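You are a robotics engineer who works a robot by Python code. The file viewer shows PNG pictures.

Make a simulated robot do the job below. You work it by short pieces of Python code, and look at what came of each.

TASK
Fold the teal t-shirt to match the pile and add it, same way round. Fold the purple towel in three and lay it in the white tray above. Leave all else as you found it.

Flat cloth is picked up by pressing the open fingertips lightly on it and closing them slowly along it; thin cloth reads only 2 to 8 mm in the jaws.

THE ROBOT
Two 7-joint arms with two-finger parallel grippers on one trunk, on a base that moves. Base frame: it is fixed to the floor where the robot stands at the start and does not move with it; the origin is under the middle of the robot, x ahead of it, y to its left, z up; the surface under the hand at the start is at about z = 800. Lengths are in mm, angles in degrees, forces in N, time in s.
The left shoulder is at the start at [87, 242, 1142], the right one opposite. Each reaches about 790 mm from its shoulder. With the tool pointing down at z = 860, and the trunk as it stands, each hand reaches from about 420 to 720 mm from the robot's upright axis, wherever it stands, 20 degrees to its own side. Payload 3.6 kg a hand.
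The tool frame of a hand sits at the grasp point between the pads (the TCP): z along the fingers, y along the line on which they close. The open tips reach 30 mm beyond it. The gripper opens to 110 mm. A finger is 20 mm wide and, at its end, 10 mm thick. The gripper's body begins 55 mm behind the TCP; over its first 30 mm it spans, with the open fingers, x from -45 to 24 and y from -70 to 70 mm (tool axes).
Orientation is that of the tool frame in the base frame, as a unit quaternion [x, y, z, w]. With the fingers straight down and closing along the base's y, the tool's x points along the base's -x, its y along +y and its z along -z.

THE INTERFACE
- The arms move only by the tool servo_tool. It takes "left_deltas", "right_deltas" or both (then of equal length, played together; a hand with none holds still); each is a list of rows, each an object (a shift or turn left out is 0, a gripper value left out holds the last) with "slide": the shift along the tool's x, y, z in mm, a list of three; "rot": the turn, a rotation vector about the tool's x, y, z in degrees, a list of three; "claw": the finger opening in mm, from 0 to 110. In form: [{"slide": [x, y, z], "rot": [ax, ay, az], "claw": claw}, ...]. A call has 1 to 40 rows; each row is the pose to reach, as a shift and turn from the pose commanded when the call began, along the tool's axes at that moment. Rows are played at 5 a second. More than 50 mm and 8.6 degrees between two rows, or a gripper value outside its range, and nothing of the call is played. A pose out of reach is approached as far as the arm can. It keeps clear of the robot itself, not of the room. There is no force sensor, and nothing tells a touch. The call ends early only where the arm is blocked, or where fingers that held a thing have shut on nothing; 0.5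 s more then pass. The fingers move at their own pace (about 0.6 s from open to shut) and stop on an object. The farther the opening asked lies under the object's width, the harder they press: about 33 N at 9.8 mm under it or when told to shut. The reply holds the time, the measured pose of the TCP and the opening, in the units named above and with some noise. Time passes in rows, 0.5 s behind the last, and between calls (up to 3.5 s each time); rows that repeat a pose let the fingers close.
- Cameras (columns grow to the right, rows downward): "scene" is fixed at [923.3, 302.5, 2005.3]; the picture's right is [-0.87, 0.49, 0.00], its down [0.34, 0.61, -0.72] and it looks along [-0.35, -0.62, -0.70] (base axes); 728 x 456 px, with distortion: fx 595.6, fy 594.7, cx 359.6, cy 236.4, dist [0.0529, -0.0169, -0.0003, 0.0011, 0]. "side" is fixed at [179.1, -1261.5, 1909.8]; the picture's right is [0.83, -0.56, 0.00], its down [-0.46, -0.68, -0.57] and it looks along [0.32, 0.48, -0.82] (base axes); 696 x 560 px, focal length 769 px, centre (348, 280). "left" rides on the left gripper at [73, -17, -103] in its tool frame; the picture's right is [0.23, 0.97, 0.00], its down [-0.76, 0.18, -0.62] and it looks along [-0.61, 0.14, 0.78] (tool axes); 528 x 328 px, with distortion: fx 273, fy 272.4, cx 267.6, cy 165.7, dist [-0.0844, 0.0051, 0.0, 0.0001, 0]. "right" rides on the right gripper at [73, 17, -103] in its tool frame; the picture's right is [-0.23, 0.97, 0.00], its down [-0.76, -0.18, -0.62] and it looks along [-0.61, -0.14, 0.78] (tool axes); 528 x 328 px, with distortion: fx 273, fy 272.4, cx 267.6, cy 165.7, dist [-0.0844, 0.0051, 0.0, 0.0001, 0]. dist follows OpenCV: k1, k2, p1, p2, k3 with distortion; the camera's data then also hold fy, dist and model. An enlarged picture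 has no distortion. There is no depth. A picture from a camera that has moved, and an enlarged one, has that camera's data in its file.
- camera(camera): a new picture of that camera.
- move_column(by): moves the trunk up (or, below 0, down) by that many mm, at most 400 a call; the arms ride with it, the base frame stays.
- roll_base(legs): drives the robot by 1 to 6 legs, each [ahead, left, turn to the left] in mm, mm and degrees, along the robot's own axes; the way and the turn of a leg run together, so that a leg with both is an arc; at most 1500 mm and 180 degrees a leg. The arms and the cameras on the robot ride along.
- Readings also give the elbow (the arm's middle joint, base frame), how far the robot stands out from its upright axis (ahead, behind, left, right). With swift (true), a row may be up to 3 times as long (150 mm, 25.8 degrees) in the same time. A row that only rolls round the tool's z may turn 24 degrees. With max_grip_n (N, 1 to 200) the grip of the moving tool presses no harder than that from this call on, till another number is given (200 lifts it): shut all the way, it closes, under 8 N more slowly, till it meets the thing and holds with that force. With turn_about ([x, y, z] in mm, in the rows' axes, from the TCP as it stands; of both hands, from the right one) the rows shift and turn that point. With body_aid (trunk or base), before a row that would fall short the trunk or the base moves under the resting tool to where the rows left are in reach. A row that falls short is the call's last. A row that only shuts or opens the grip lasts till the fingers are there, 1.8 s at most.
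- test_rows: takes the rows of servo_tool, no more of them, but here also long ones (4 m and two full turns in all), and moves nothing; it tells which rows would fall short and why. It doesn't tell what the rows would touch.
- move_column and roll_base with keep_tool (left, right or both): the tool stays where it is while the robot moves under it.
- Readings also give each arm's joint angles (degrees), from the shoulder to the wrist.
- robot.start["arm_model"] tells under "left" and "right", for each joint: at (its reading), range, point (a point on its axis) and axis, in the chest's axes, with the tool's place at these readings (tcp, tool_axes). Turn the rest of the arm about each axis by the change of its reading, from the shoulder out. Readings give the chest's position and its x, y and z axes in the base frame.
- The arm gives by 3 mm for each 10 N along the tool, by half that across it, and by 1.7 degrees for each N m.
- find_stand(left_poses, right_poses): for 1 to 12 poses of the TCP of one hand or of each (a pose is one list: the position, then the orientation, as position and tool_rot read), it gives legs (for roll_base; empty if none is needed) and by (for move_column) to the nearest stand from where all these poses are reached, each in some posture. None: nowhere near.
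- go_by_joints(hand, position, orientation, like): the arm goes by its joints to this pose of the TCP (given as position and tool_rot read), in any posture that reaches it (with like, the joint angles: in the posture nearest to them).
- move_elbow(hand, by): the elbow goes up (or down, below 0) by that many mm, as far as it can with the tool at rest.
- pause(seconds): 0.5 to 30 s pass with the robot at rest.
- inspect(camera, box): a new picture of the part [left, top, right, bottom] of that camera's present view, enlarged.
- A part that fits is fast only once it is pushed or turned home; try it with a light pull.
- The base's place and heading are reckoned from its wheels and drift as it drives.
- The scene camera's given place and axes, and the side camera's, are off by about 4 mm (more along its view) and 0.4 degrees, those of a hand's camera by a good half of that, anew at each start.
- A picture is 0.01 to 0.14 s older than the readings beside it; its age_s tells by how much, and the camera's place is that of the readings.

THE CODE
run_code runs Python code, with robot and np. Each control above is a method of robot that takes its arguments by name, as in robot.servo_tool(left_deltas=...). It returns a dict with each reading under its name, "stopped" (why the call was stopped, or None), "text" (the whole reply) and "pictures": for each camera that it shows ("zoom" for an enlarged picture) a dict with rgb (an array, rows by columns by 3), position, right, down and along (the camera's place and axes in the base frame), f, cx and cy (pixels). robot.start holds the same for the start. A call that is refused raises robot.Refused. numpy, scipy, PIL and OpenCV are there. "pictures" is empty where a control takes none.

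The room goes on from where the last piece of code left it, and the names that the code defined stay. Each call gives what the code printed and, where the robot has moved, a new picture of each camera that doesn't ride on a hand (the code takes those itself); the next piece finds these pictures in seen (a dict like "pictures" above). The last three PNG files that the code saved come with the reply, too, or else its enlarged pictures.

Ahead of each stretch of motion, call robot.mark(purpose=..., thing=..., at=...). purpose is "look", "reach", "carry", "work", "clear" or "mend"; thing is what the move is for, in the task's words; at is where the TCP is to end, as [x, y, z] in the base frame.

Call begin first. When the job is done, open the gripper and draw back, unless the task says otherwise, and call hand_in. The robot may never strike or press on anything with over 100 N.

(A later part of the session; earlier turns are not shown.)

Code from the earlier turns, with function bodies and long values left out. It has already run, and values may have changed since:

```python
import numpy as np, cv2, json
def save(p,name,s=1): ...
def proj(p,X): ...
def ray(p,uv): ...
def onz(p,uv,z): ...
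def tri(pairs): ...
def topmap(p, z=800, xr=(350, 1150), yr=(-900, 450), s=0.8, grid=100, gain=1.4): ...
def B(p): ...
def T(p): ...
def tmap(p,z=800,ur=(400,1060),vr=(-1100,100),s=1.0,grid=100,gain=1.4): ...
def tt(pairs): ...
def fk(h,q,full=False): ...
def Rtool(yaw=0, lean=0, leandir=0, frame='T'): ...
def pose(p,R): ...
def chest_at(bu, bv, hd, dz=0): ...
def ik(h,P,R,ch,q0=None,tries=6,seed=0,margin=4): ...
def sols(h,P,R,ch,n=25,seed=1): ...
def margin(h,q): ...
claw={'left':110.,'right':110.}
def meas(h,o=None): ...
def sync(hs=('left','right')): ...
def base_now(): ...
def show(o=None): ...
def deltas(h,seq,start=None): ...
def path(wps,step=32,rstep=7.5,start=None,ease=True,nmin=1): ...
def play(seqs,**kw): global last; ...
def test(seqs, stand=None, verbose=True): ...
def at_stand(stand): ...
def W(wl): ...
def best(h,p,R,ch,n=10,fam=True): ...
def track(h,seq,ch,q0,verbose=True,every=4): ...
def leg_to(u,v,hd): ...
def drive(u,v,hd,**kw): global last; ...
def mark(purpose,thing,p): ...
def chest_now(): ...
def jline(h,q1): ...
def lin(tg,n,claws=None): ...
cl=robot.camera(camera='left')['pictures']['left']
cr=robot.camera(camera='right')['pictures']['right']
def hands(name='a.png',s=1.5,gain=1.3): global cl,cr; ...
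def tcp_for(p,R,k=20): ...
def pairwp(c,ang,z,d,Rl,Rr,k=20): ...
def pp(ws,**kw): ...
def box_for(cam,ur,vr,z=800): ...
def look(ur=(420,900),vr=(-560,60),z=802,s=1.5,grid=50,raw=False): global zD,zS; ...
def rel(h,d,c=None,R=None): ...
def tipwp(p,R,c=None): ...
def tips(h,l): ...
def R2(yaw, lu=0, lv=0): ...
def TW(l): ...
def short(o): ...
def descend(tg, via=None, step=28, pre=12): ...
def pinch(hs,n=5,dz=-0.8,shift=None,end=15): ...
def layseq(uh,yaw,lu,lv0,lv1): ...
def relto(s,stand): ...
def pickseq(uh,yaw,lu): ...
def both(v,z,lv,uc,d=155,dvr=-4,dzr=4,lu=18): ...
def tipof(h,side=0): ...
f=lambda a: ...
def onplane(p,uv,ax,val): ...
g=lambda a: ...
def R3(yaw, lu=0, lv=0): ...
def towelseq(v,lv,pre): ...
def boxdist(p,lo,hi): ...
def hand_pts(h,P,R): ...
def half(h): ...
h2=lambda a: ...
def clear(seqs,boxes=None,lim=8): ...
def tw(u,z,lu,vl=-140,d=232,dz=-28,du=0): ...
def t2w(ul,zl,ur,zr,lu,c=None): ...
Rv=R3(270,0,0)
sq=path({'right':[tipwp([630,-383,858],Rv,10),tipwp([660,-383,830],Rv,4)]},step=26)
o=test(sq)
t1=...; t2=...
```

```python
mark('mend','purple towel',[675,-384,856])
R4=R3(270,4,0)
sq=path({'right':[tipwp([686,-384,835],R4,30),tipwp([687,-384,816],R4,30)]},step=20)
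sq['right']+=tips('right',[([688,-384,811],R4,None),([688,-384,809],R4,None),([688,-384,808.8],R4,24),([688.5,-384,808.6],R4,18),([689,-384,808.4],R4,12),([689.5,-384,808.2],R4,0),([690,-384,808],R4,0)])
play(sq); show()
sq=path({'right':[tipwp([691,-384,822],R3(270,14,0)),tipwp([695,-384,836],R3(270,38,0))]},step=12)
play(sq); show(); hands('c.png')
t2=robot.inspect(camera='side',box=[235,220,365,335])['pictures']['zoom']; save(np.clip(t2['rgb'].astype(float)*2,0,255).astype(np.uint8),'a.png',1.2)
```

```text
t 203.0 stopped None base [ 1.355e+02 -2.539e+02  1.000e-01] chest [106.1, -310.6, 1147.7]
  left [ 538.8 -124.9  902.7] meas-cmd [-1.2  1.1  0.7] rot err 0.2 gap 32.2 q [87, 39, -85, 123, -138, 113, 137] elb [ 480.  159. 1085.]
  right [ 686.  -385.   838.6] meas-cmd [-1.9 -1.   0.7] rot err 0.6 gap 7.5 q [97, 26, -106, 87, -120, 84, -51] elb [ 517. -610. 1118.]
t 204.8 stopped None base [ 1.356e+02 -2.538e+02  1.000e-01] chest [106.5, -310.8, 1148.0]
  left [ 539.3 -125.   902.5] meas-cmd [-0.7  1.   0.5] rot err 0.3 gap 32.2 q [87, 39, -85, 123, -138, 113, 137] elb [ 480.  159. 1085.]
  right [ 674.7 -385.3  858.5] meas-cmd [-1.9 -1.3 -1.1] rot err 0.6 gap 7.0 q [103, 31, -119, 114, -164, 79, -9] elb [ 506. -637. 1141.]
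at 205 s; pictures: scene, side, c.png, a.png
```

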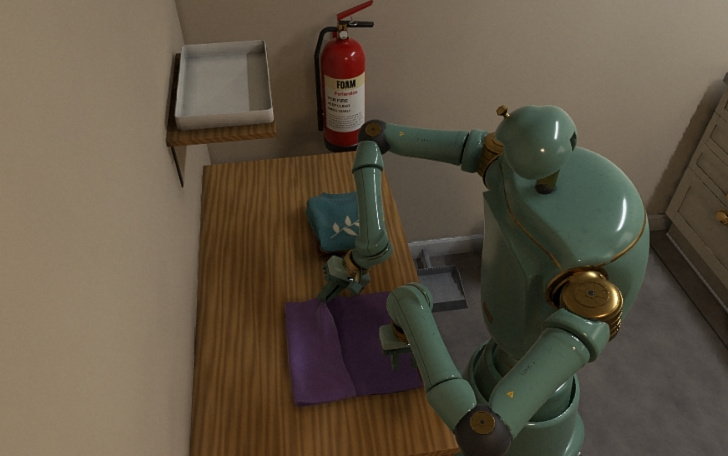

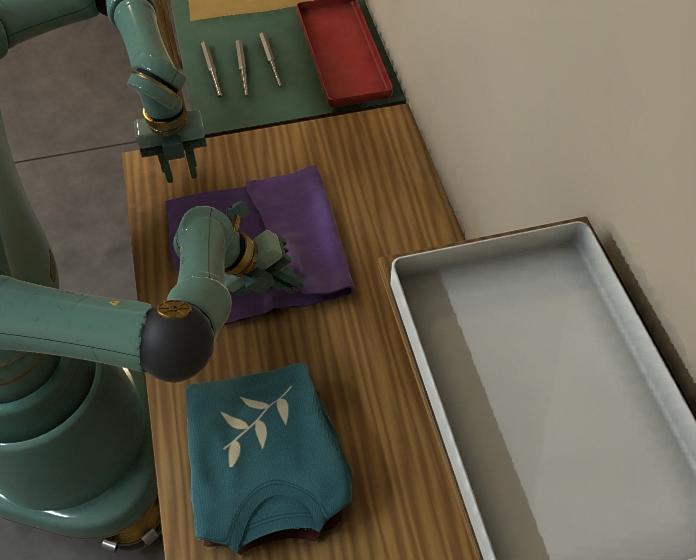

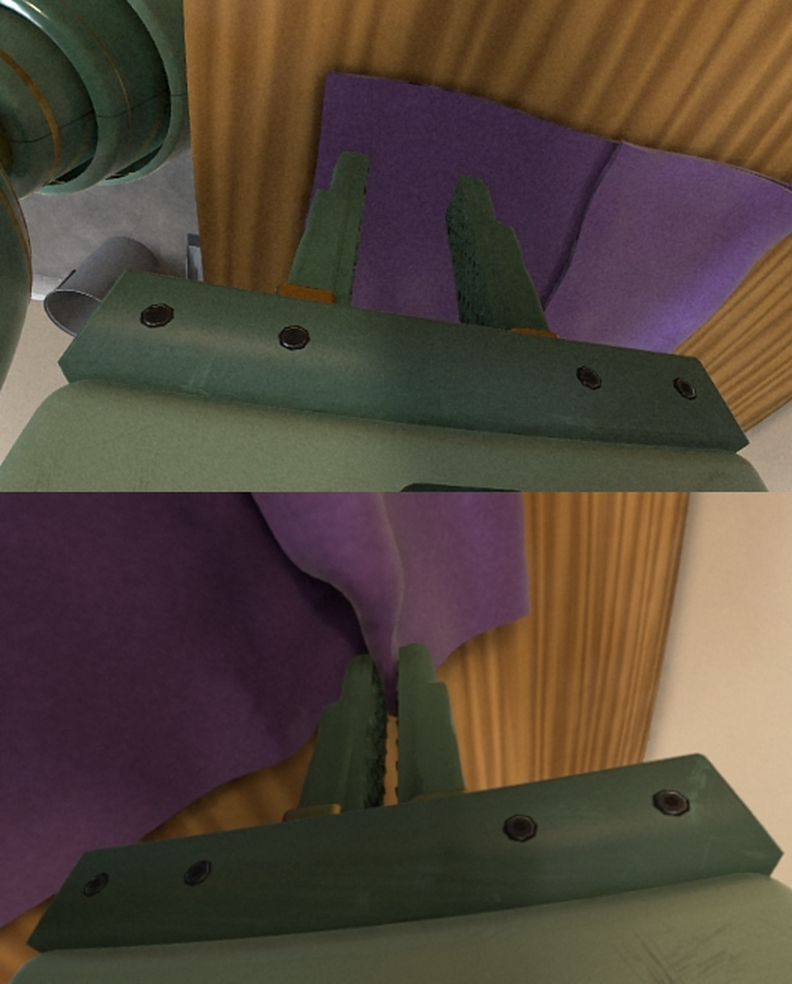

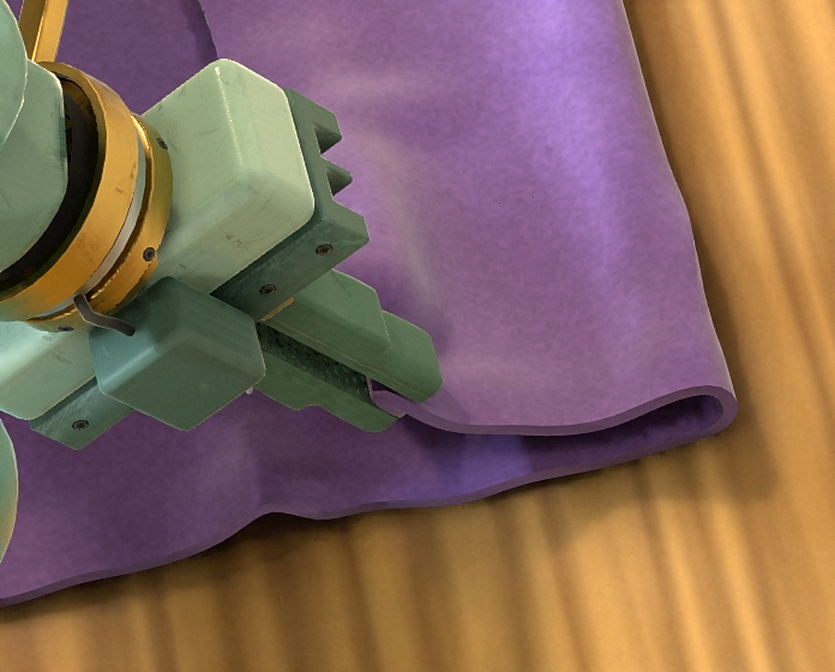

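```python
R38=R3(270,36,0)
sq={'right':tips('right',[([695,-384,838],R38,16),([694.5,-384,841],R38,28),([694,-384,845],R38,42),([690,-384,847],R38,50),([678,-384,848],R3(270,33,0),None),([660,-384,849],R3(270,27,0),None),([636,-384,856],R3(270,20,0),None),([606,-384,866],R3(270,13,0),42),([575,-384,872],R3(270,6,0),34),([550,-384,872],R3(270,0,0),None)])}
o=test(sq)
if 'short' not in o['text']:
    play(sq); show(); hands('c.png'); look(ur=(430,900),vr=(-480,-20),z=806,s=1.6)
```

```text
every row is in reach
t 208.0 stopped None base [ 1.356e+02 -2.538e+02  1.000e-01] chest [106.0, -310.6, 1149.4]
  left [ 539.1 -124.9  902.6] meas-cmd [-0.9  1.1  0.6] rot err 0.3 gap 32.2 q [87, 39, -85, 123, -138, 113, 137] elb [ 478.  159. 1086.]
  right [ 548.  -383.8  900.4] meas-cmd [-2.   0.2 -1.6] rot err 0.7 gap 33.8 q [109, 35, -111, 121, -117, 87, -30] elb [ 495. -654. 1177.]
at 208 s; pictures: scene, side, c.png, a.png, b.png
```

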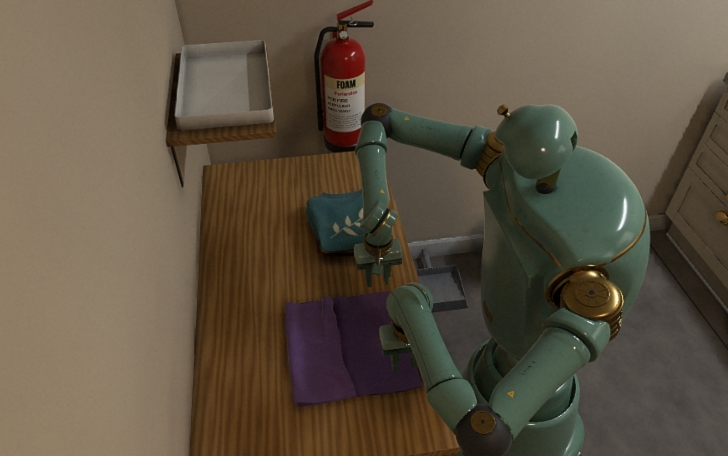

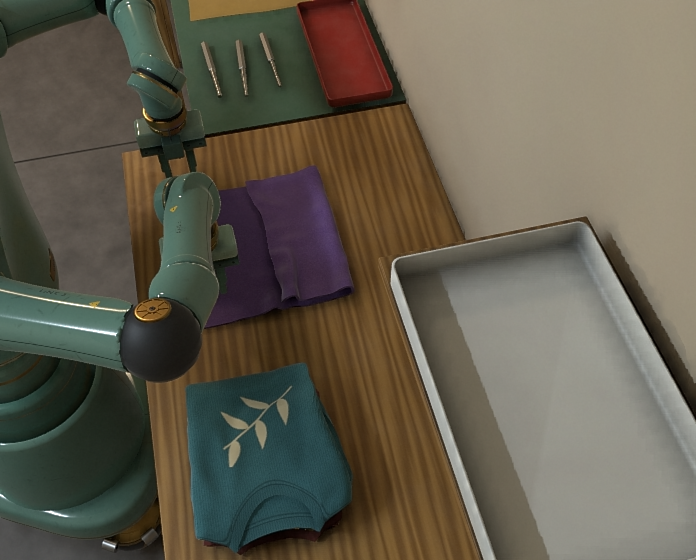

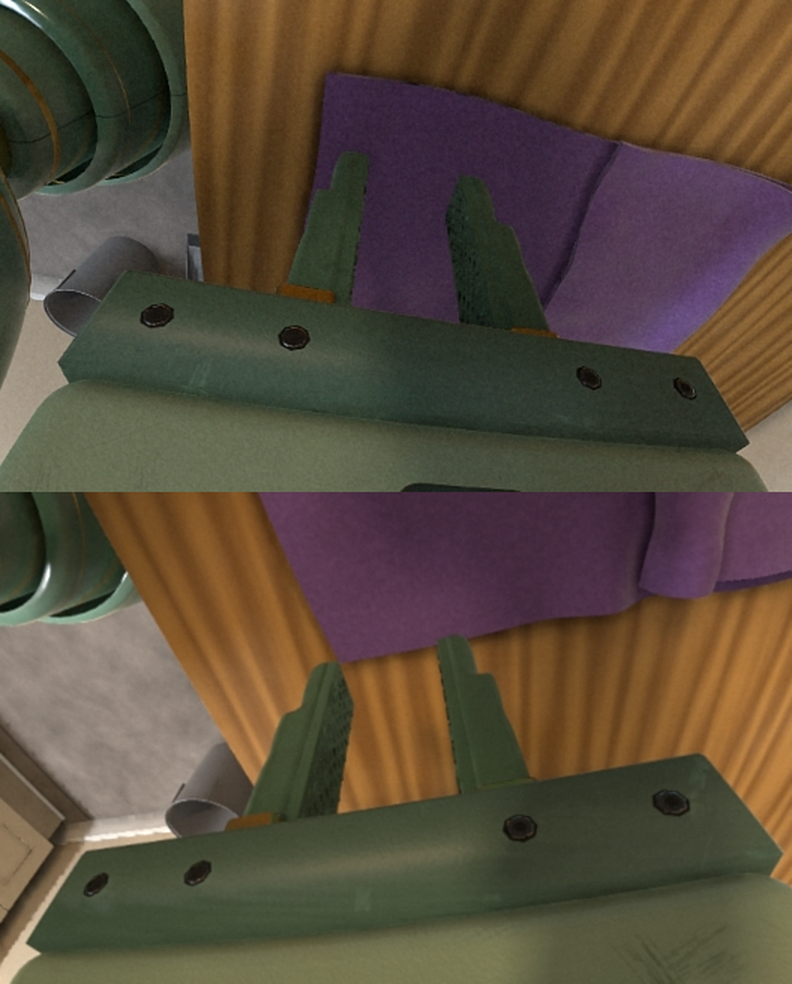

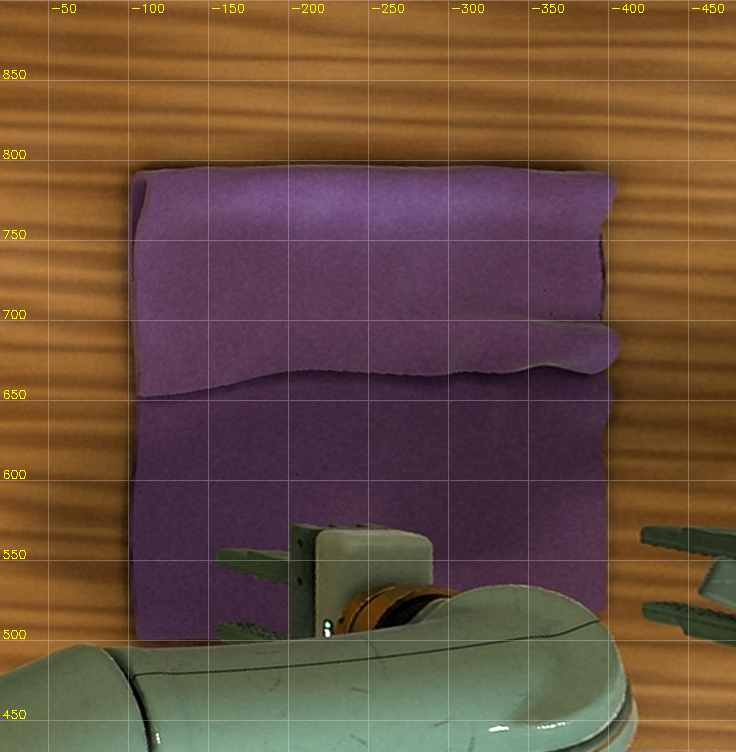

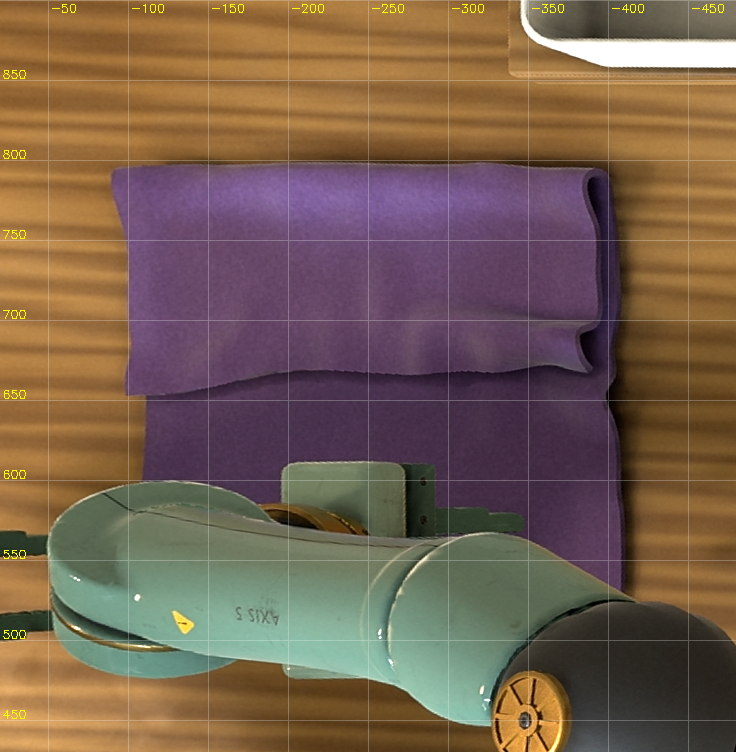

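```python
print('L corner',T(onz(cl,(328/1.5,73/1.5),802)).round(1),T(onz(cl,(318/1.5,165/1.5),802)).round(1))
print('R corner',T(onz(cr,(342/1.5,(662-492)/1.5),806)).round(1),T(onz(cr,(312/1.5,(600-492)/1.5),806)).round(1))
```

```text
L corner [ 499.7 -113.4  802. ] [ 500.5 -164.   802. ]
R corner [ 509.1 -405.6  806. ] [ 505.5 -369.4  806. ]
at 208 s; pictures: none, as the robot has not moved
```

```python
mark('reach','purple towel',[524,-130,828])
claw.update(left=32.2,right=34)
descend({'left':([524.5,-131,796.5],Rv,None),'right':([534,-389,801.5],Rv,None)},pre=13); hands()
```

```text
OK
t 209.9 stopped None base [ 1.355e+02 -2.539e+02  1.000e-01] chest [105.1, -309.9, 1149.8]
  left [ 523.7 -130.   830.3] meas-cmd [-0.8  1.   3.8] rot err 0.3 gap 32.2 q [78, 38, -90, 122, -147, 106, 140] elb [ 468.  153. 1043.]
  right [ 531.9 -389.3  833.8] meas-cmd [-2.1 -0.3  2.3] rot err 0.5 gap 33.5 q [101, 35, -115, 120, -126, 81, -25] elb [ 496. -654. 1136.]
at 210 s; pictures: scene, side, a.png
```

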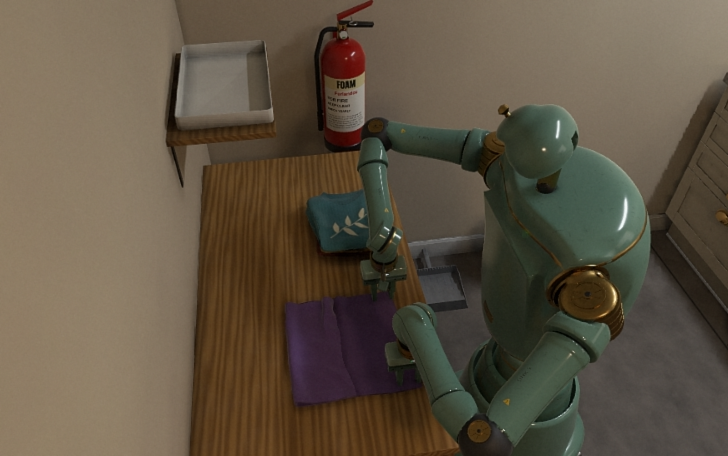

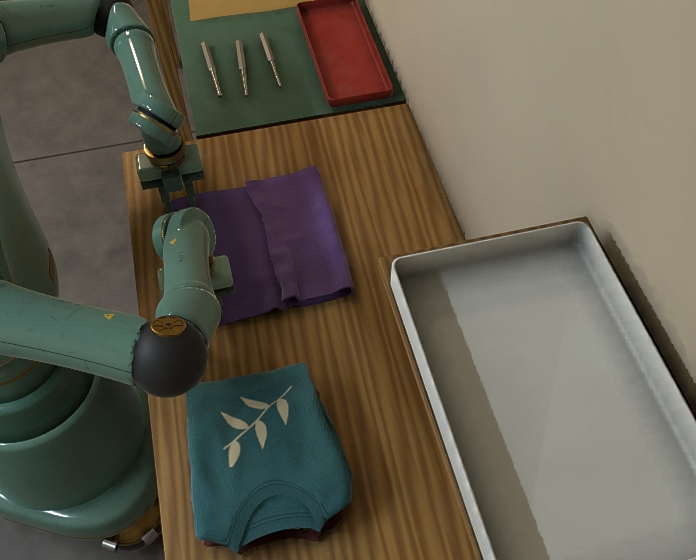

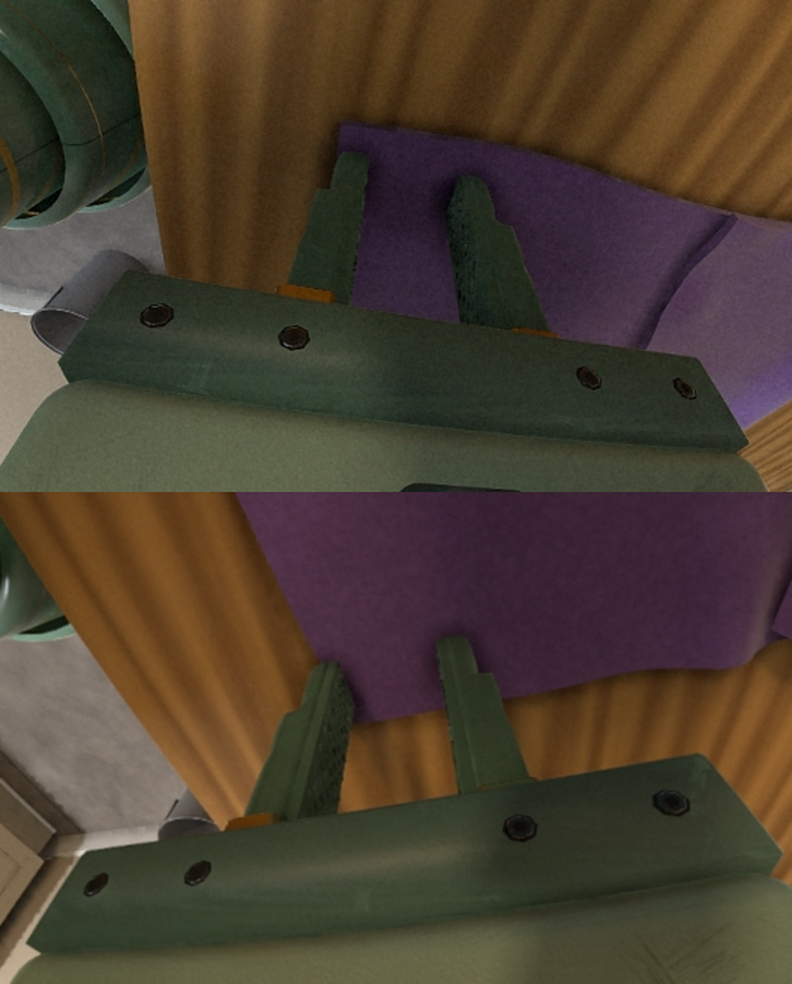

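```python
pinch(['left','right'],4,dz=-0.6); show(); hands('c.png'); look(ur=(430,900),vr=(-480,-20),z=806,s=1.6)
```

```text
t 217.1 stopped None base [ 1.356e+02 -2.538e+02  1.000e-01] chest [105.1, -310.0, 1149.5]
  left [ 523.6 -131.   830.8] meas-cmd [-0.9 -0.   4.9] rot err 0.4 gap 6.8 q [78, 37, -90, 121, -146, 106, 140] elb [ 469.  154. 1043.]
  right [ 532.3 -388.8  833.9] meas-cmd [-1.7  0.2  3. ] rot err 0.4 gap 6.5 q [101, 35, -115, 121, -126, 81, -25] elb [ 496. -654. 1136.]
at 217 s; pictures: scene, side, c.png, a.png, b.png
```

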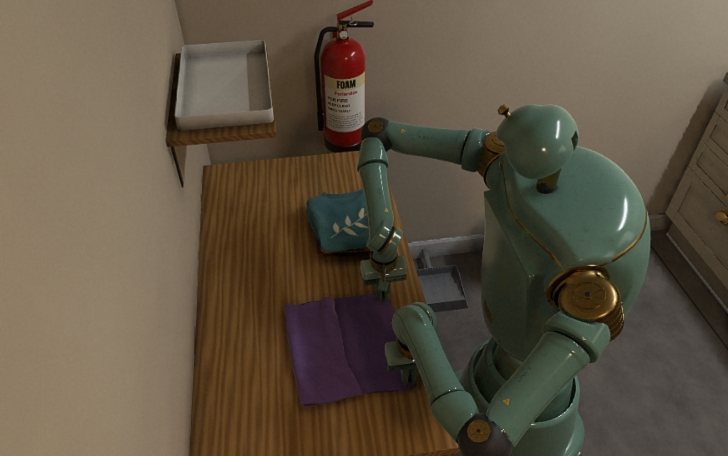

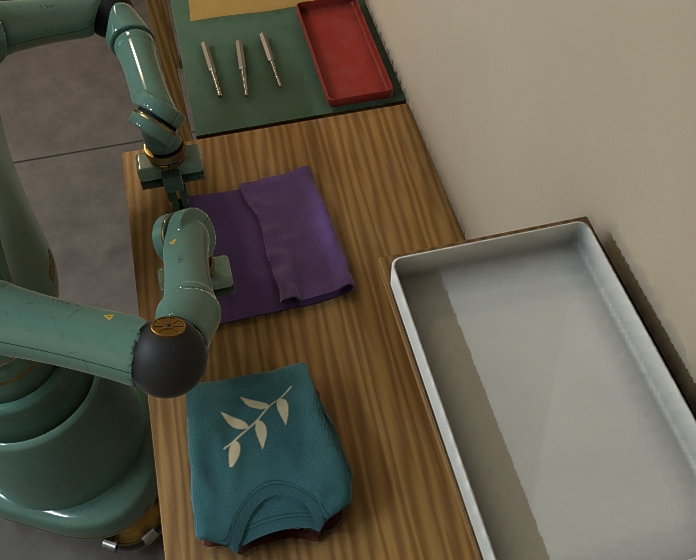

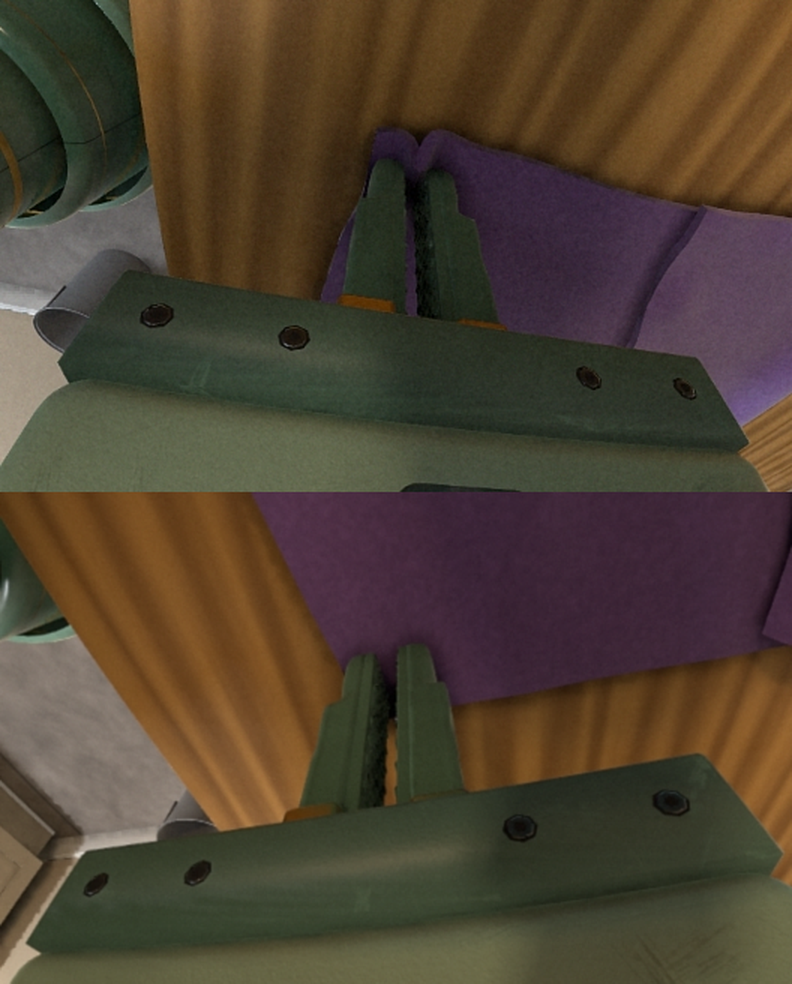

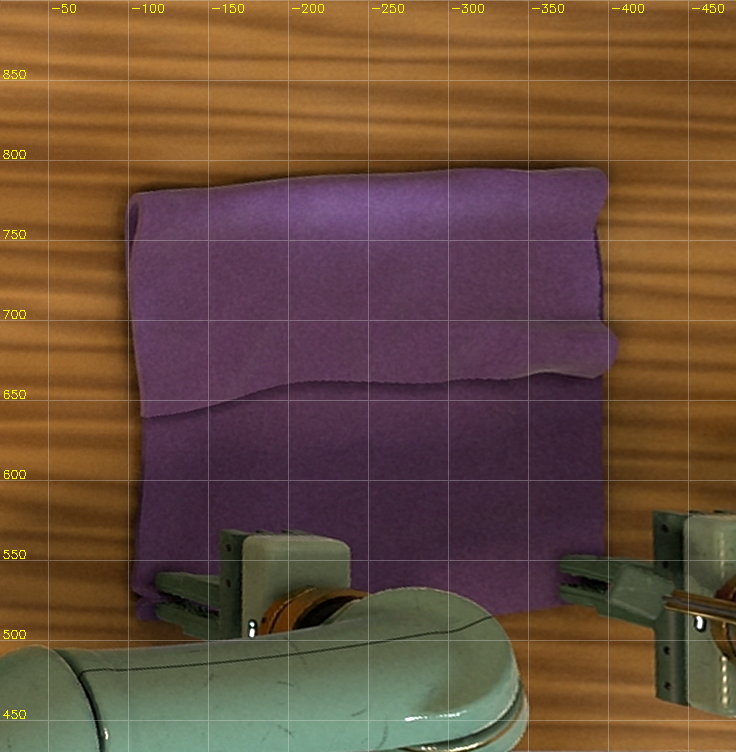

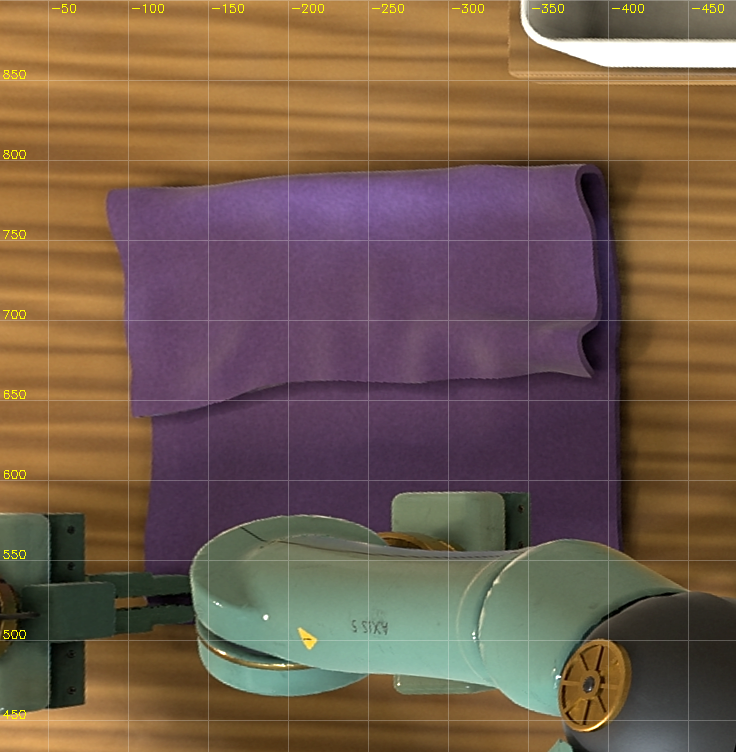

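```python
mark('work','purple towel',[738,-126,850])
def t3w(ul,z,lu,dv=0,c=None): return tipwp([ul,-131+dv,z],R3(270,lu,0),c),tipwp([ul+9.5,-389+dv,z+4],R3(270,lu,0),c)
for le in (-14,-10,-6):
    ws=[t3w(532,828,0),t3w(572,872,-3,1),t3w(635,888,-6,2),t3w(700,862,le,4),t3w(733,821,le,5)]
    sq=pp(ws,step=20); o=test(sq,verbose=False); print(le,short(o))
    if 'short' not in o['text']:
        play(sq); show(); hands('c.png'); look(ur=(560,860),vr=(-450,-50),z=812,s=2); break
```

```text
-14 OK
t 220.9 stopped None base [ 1.355e+02 -2.539e+02  1.000e-01] chest [106.2, -310.6, 1149.3]
  left [ 739.5 -126.5  850.8] meas-cmd [-0.8 -0.5  0.7] rot err 0.3 gap 4.0 q [90, 8, -92, 41, -124, 112, 86] elb [ 532.    4. 1088.]
  right [ 747.6 -385.9  851.7] meas-cmd [-2.2 -1.9 -2.4] rot err 0.7 gap 4.0 q [97, 4, -115, 34, -96, 104, -95] elb [ 537. -493. 1112.]
at 221 s; pictures: scene, side, c.png, a.png, b.png
```

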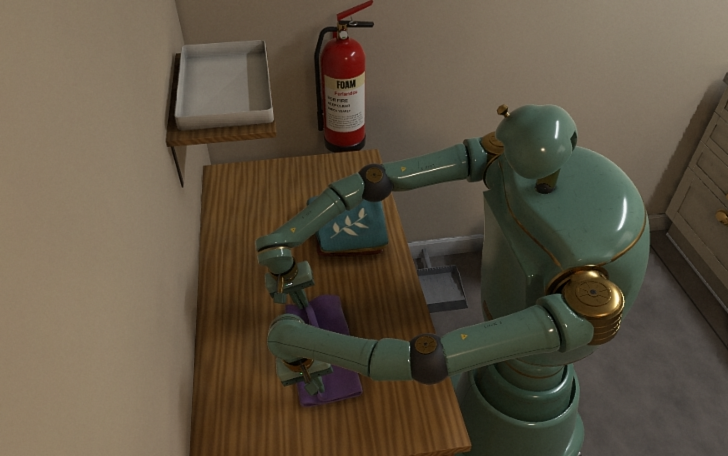

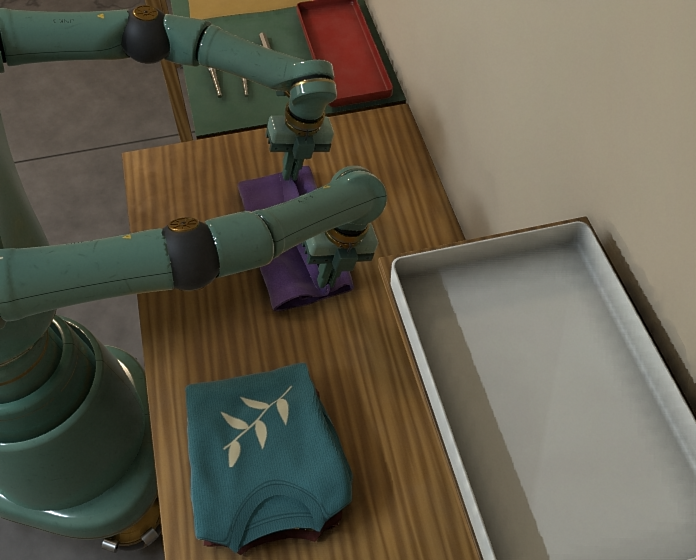

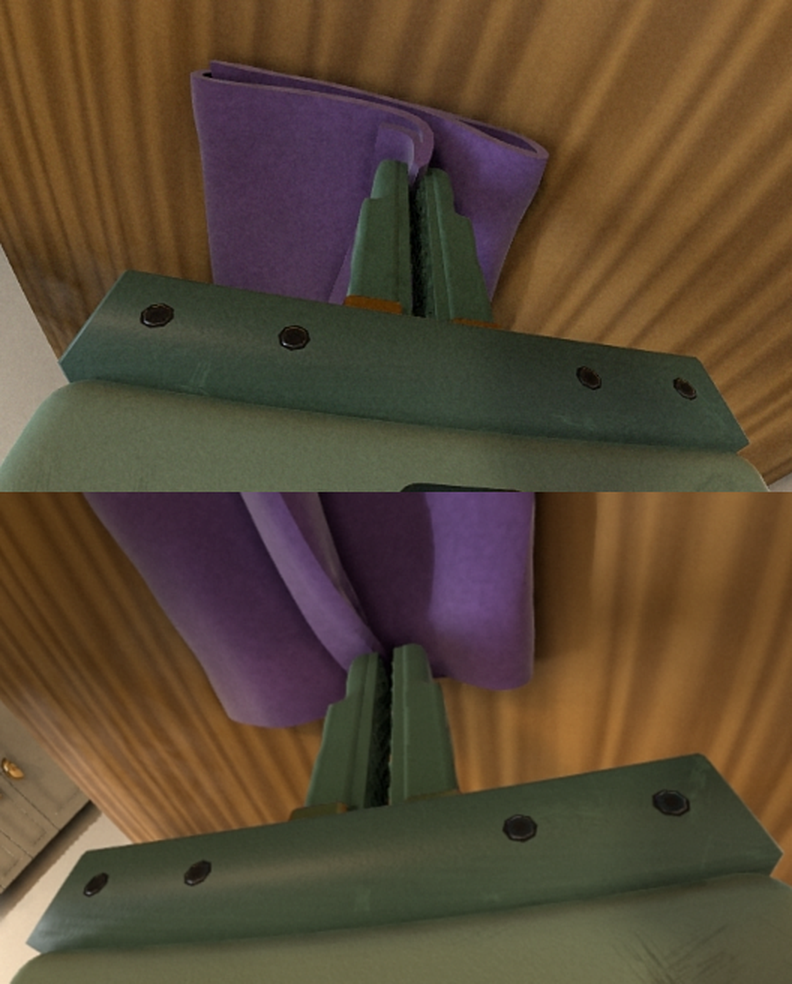

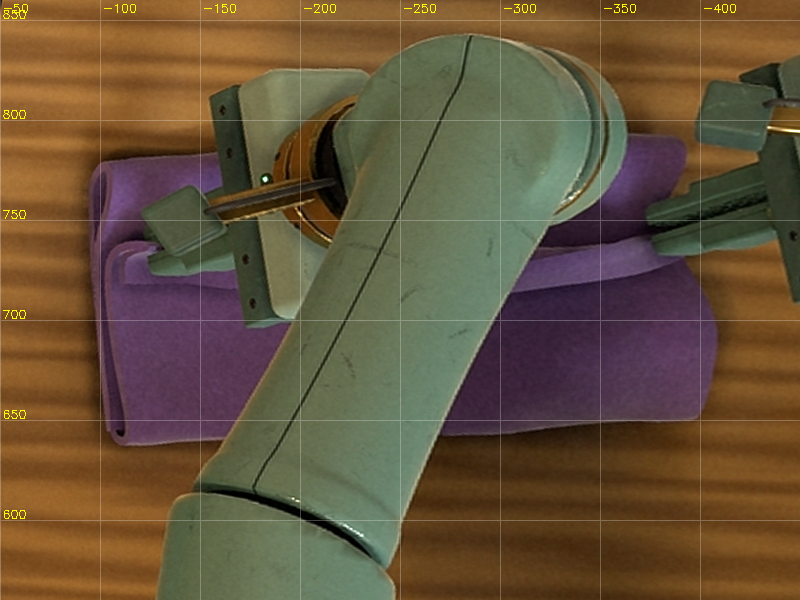

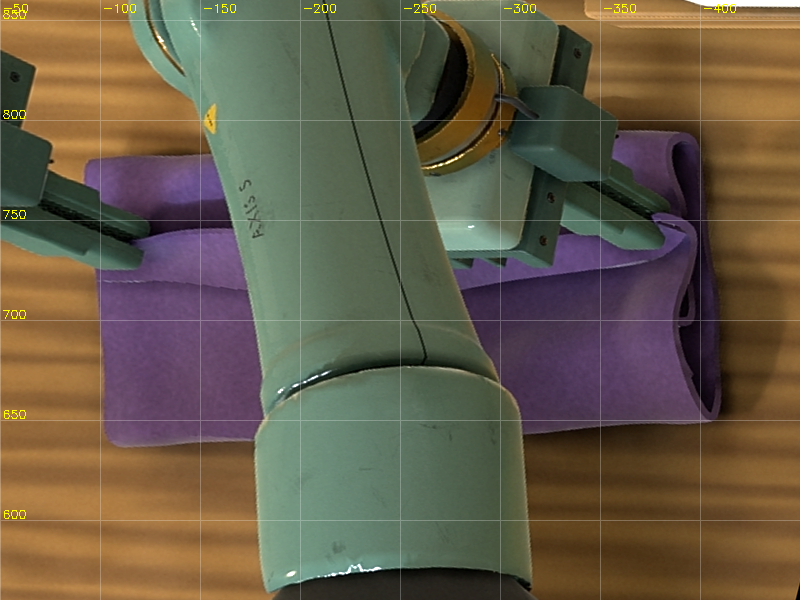

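```python
mark('clear','purple towel',[700,-150,905])
prof=[(0,1,-14,14),(0,3,-11,28),(1,4,-6,44),(8,3,-2,None),(22,3,2,None),(38,4,6,None),(54,6,10,None),(64,14,12,None),(62,36,12,None),(40,60,9,None),(0,72,6,None),(-45,74,6,None)]
ws=[t3w(733+du,821+dz,lu,5,c) for du,dz,lu,c in prof]
sq={'left':[(B(w[0][0]),w[0][1],w[0][2]) for w in ws],'right':[(B(w[1][0]),w[1][1],w[1][2]) for w in ws]}
o=test(sq)
if 'short' not in o['text']:
    play(sq); show(); hands('c.png'); look(ur=(560,860),vr=(-450,-50),z=812,s=2)
```

```text
every row is in reach
t 224.4 stopped None base [ 1.355e+02 -2.539e+02  1.000e-01] chest [105.9, -310.3, 1149.3]
  left [ 684.5 -125.2  925.3] meas-cmd [-0.4  0.8  0.5] rot err 0.3 gap 44.2 q [94, 30, -87, 93, -134, 106, 119] elb [ 507.  118. 1116.]
  right [ 691.7 -384.6  927.3] meas-cmd [-2.7 -0.6 -1.5] rot err 0.5 gap 44.0 q [112, 27, -112, 91, -109, 84, -52] elb [ 512. -613. 1193.]
at 224 s; pictures: scene, side, c.png, a.png, b.png
```

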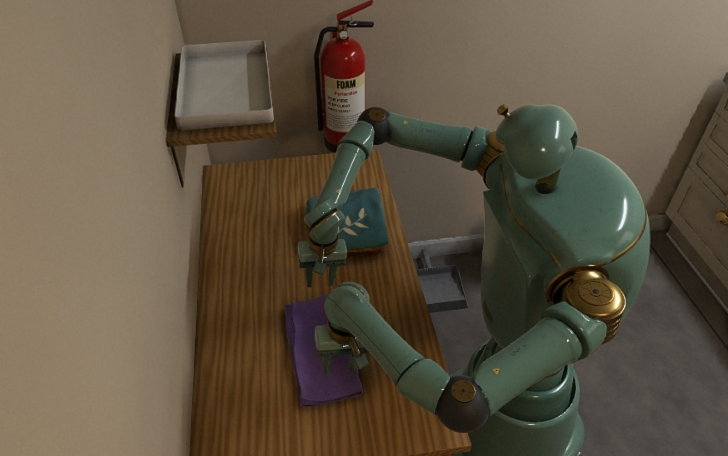

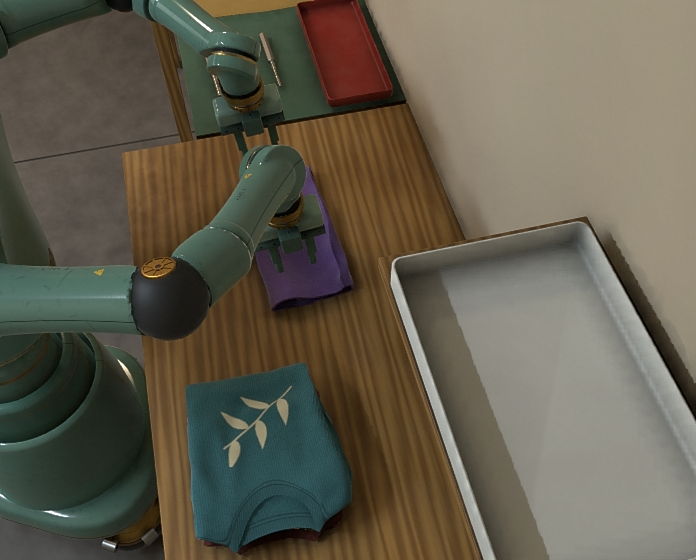

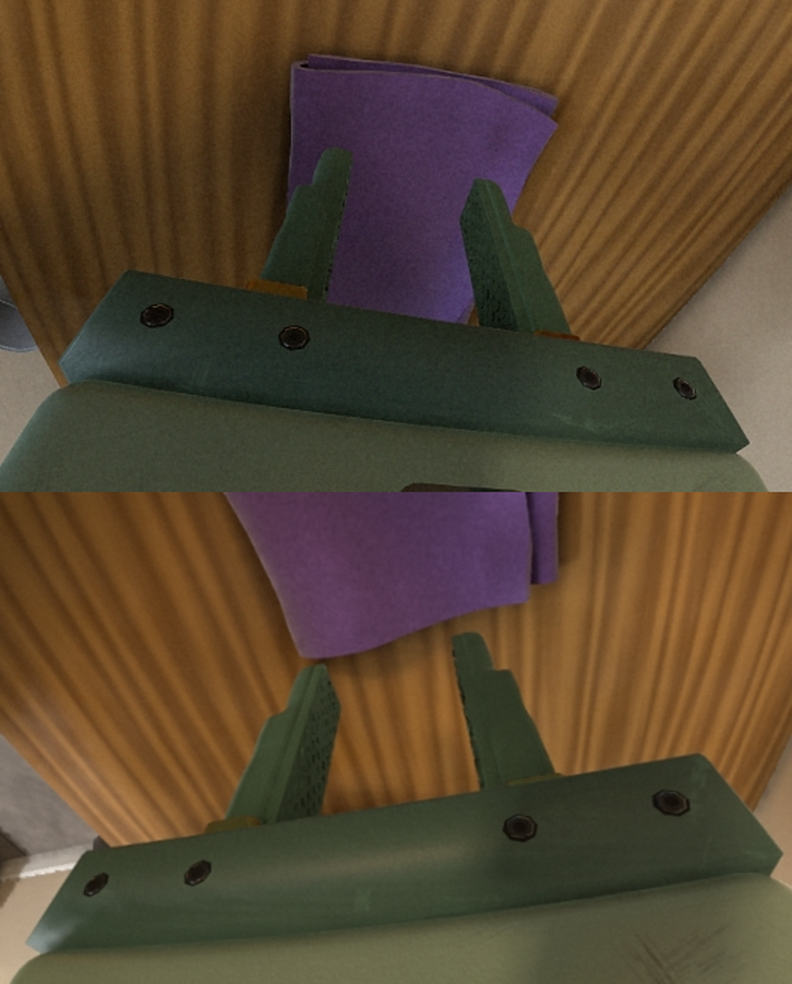

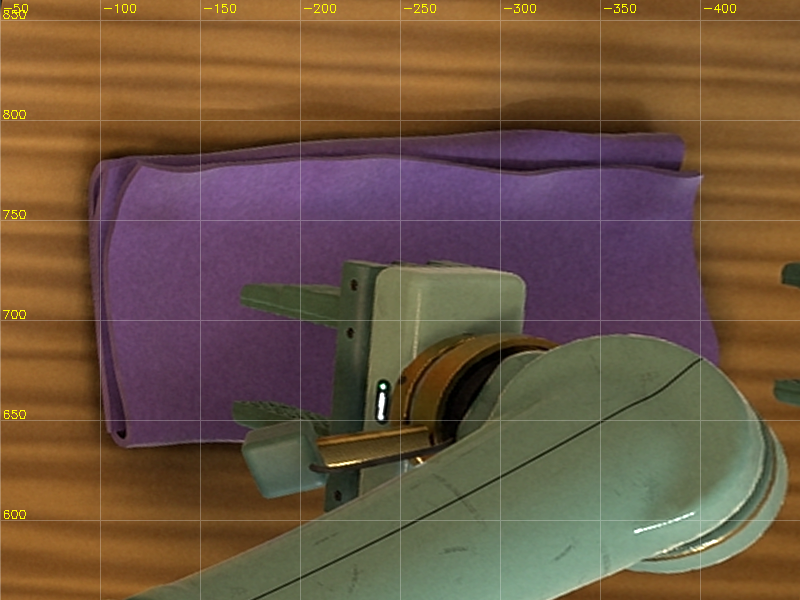

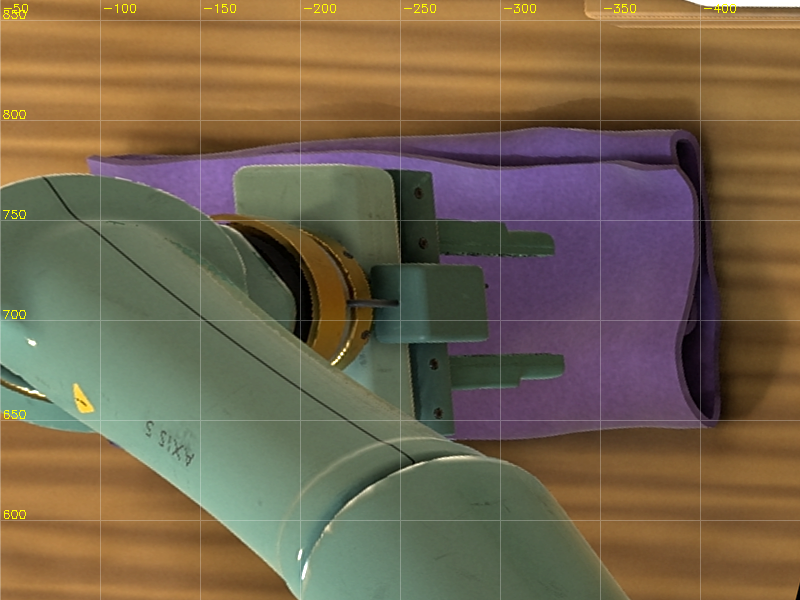

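```python
save(np.hstack([tmap(cl,z=810,ur=(590,830),vr=(-260,-80),s=2.5,grid=25),tmap(cr,z=814,ur=(590,830),vr=(-450,-290),s=2.5,grid=25)]),'a.png')
def ps(p,R): return pose(tcp_for(p,R,30),R)
o=robot.find_stand(left_poses=[ps([950,-718,1350],R3(270,50,-12)),ps([832,-718,1212],R3(270,30,-12))],right_poses=[ps([950,-933,1350],R3(270,50,0)),ps([832,-933,1212],R3(270,30,0))]); print(o['text'])
```

```text
legs: [[150.0, -525.0, 0.0]]
by: 300.0
at 224 s; pictures: scene, side, a.png
```

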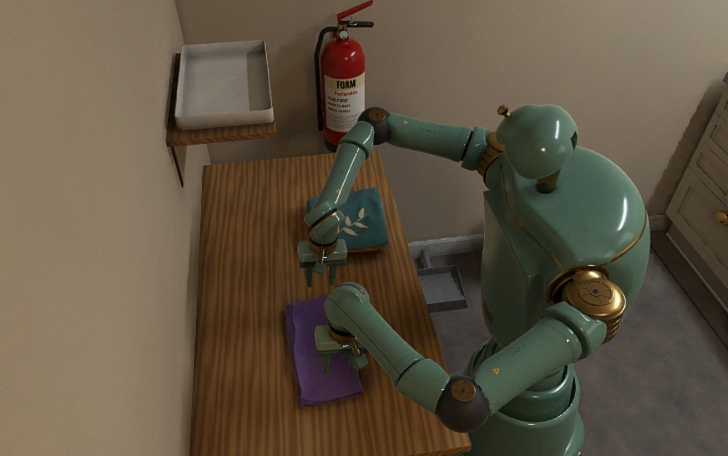

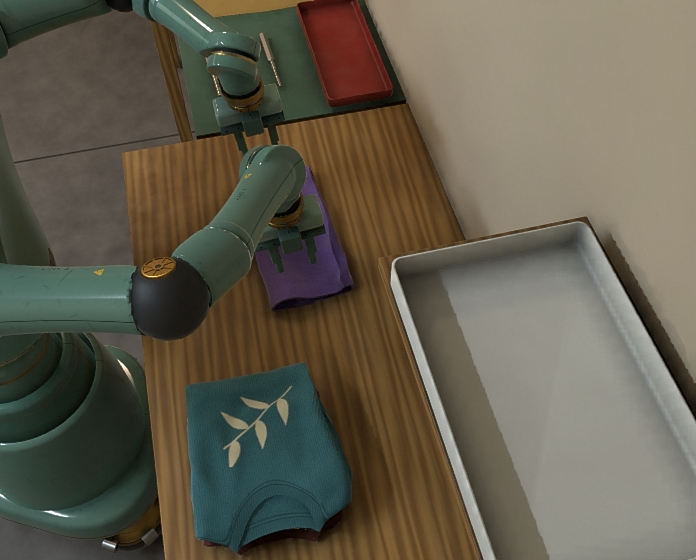

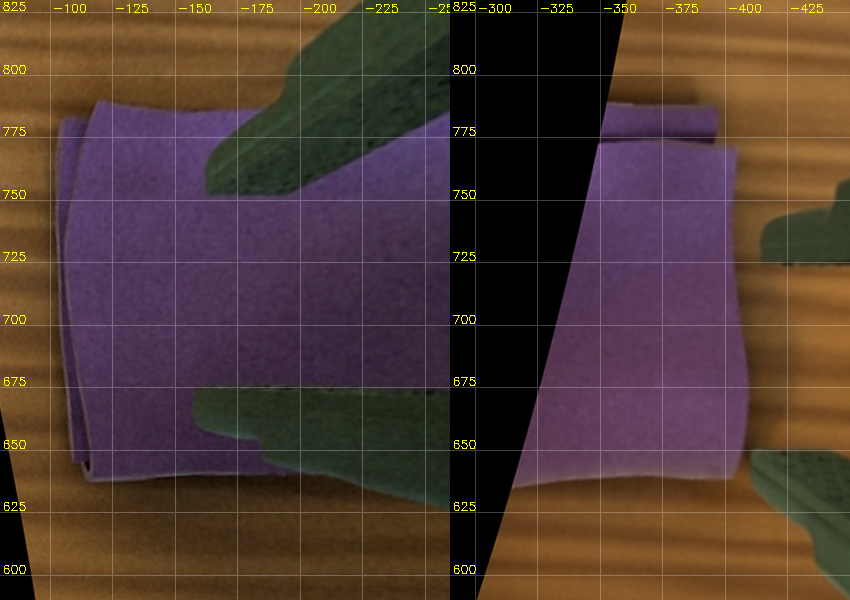

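```python
mark('reach','purple towel',[655,-143,830])
RL=R3(270,6,-12); RR=R3(270,6,0)
descend({'left':([658,-149,800],RL,44),'right':([662,-361,803],RR,50)},pre=24); hands()
```

```text
OK
t 226.7 stopped None base [ 1.355e+02 -2.539e+02  1.000e-01] chest [104.7, -310.1, 1149.6]
  left [ 653.6 -142.7  832.4] meas-cmd [-1.3  0.   3.2] rot err 0.5 gap 44.2 q [76, 34, -81, 98, -136, 88, 125] elb [ 476.  138. 1039.]
  right [ 655.9 -361.7  835.3] meas-cmd [-3.  -0.7  2.5] rot err 0.4 gap 49.8 q [102, 24, -114, 95, -119, 76, -38] elb [ 521. -600. 1140.]
at 227 s; pictures: scene, side, a.png
```

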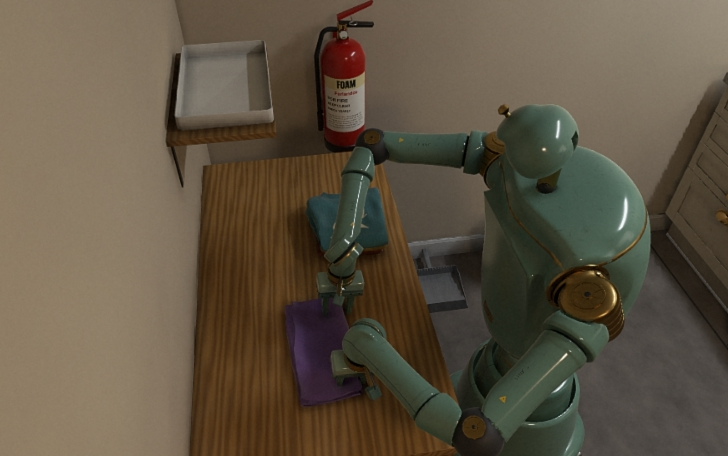

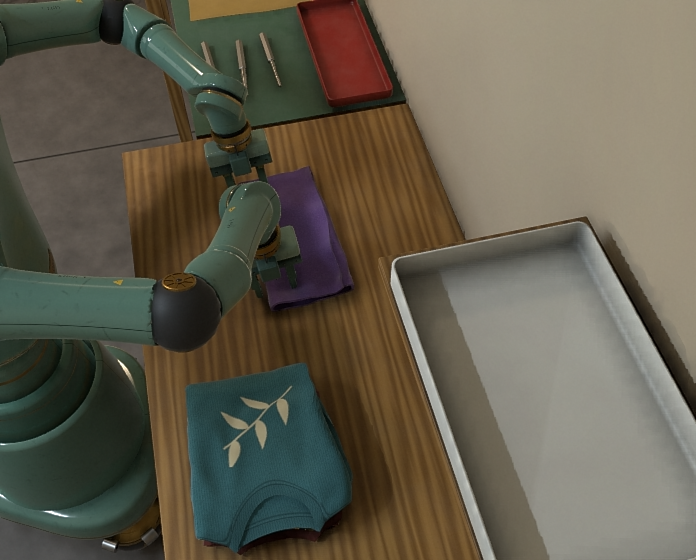

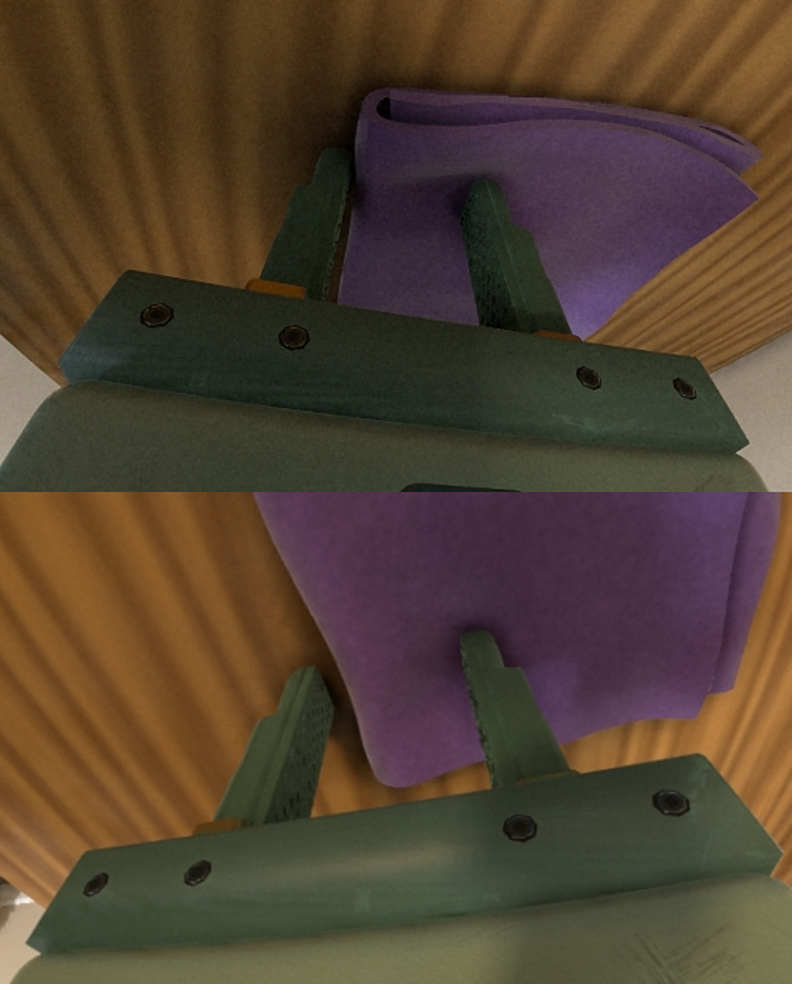

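```python
prof=[(38,43,7),(32,36,8),(27,29,9.5),(22,23,11),(17,17,13),(0,0,15),(0,0,15),(0,0,15)]
sq={'left':tips('left',[([657.5,-149,800.5],R3(270,lu,-12),a) for a,b,lu in prof]),'right':tips('right',[([661.5,-361,803.5],R3(270,lu,0),b) for a,b,lu in prof])}
play(sq); show(); hands('c.png')
t2=robot.inspect(camera='side',box=[235,220,365,335])['pictures']['zoom']; save(np.clip(t2['rgb'].astype(float)*2,0,255).astype(np.uint8),'a.png',1.2)
```

```text
t 228.7 stopped None base [ 1.355e+02 -2.539e+02  1.000e-01] chest [105.0, -310.0, 1149.4]
  left [ 649.2 -143.3  832.8] meas-cmd [-0.7 -0.6  4. ] rot err 0.7 gap 10.2 q [74, 37, -81, 106, -146, 84, 133] elb [ 464.  153. 1031.]
  right [ 651.8 -360.3  835.8] meas-cmd [-1.9  0.7  3.3] rot err 0.3 gap 10.8 q [102, 26, -116, 103, -132, 74, -25] elb [ 518. -608. 1143.]
at 229 s; pictures: scene, side, c.png, a.png
```

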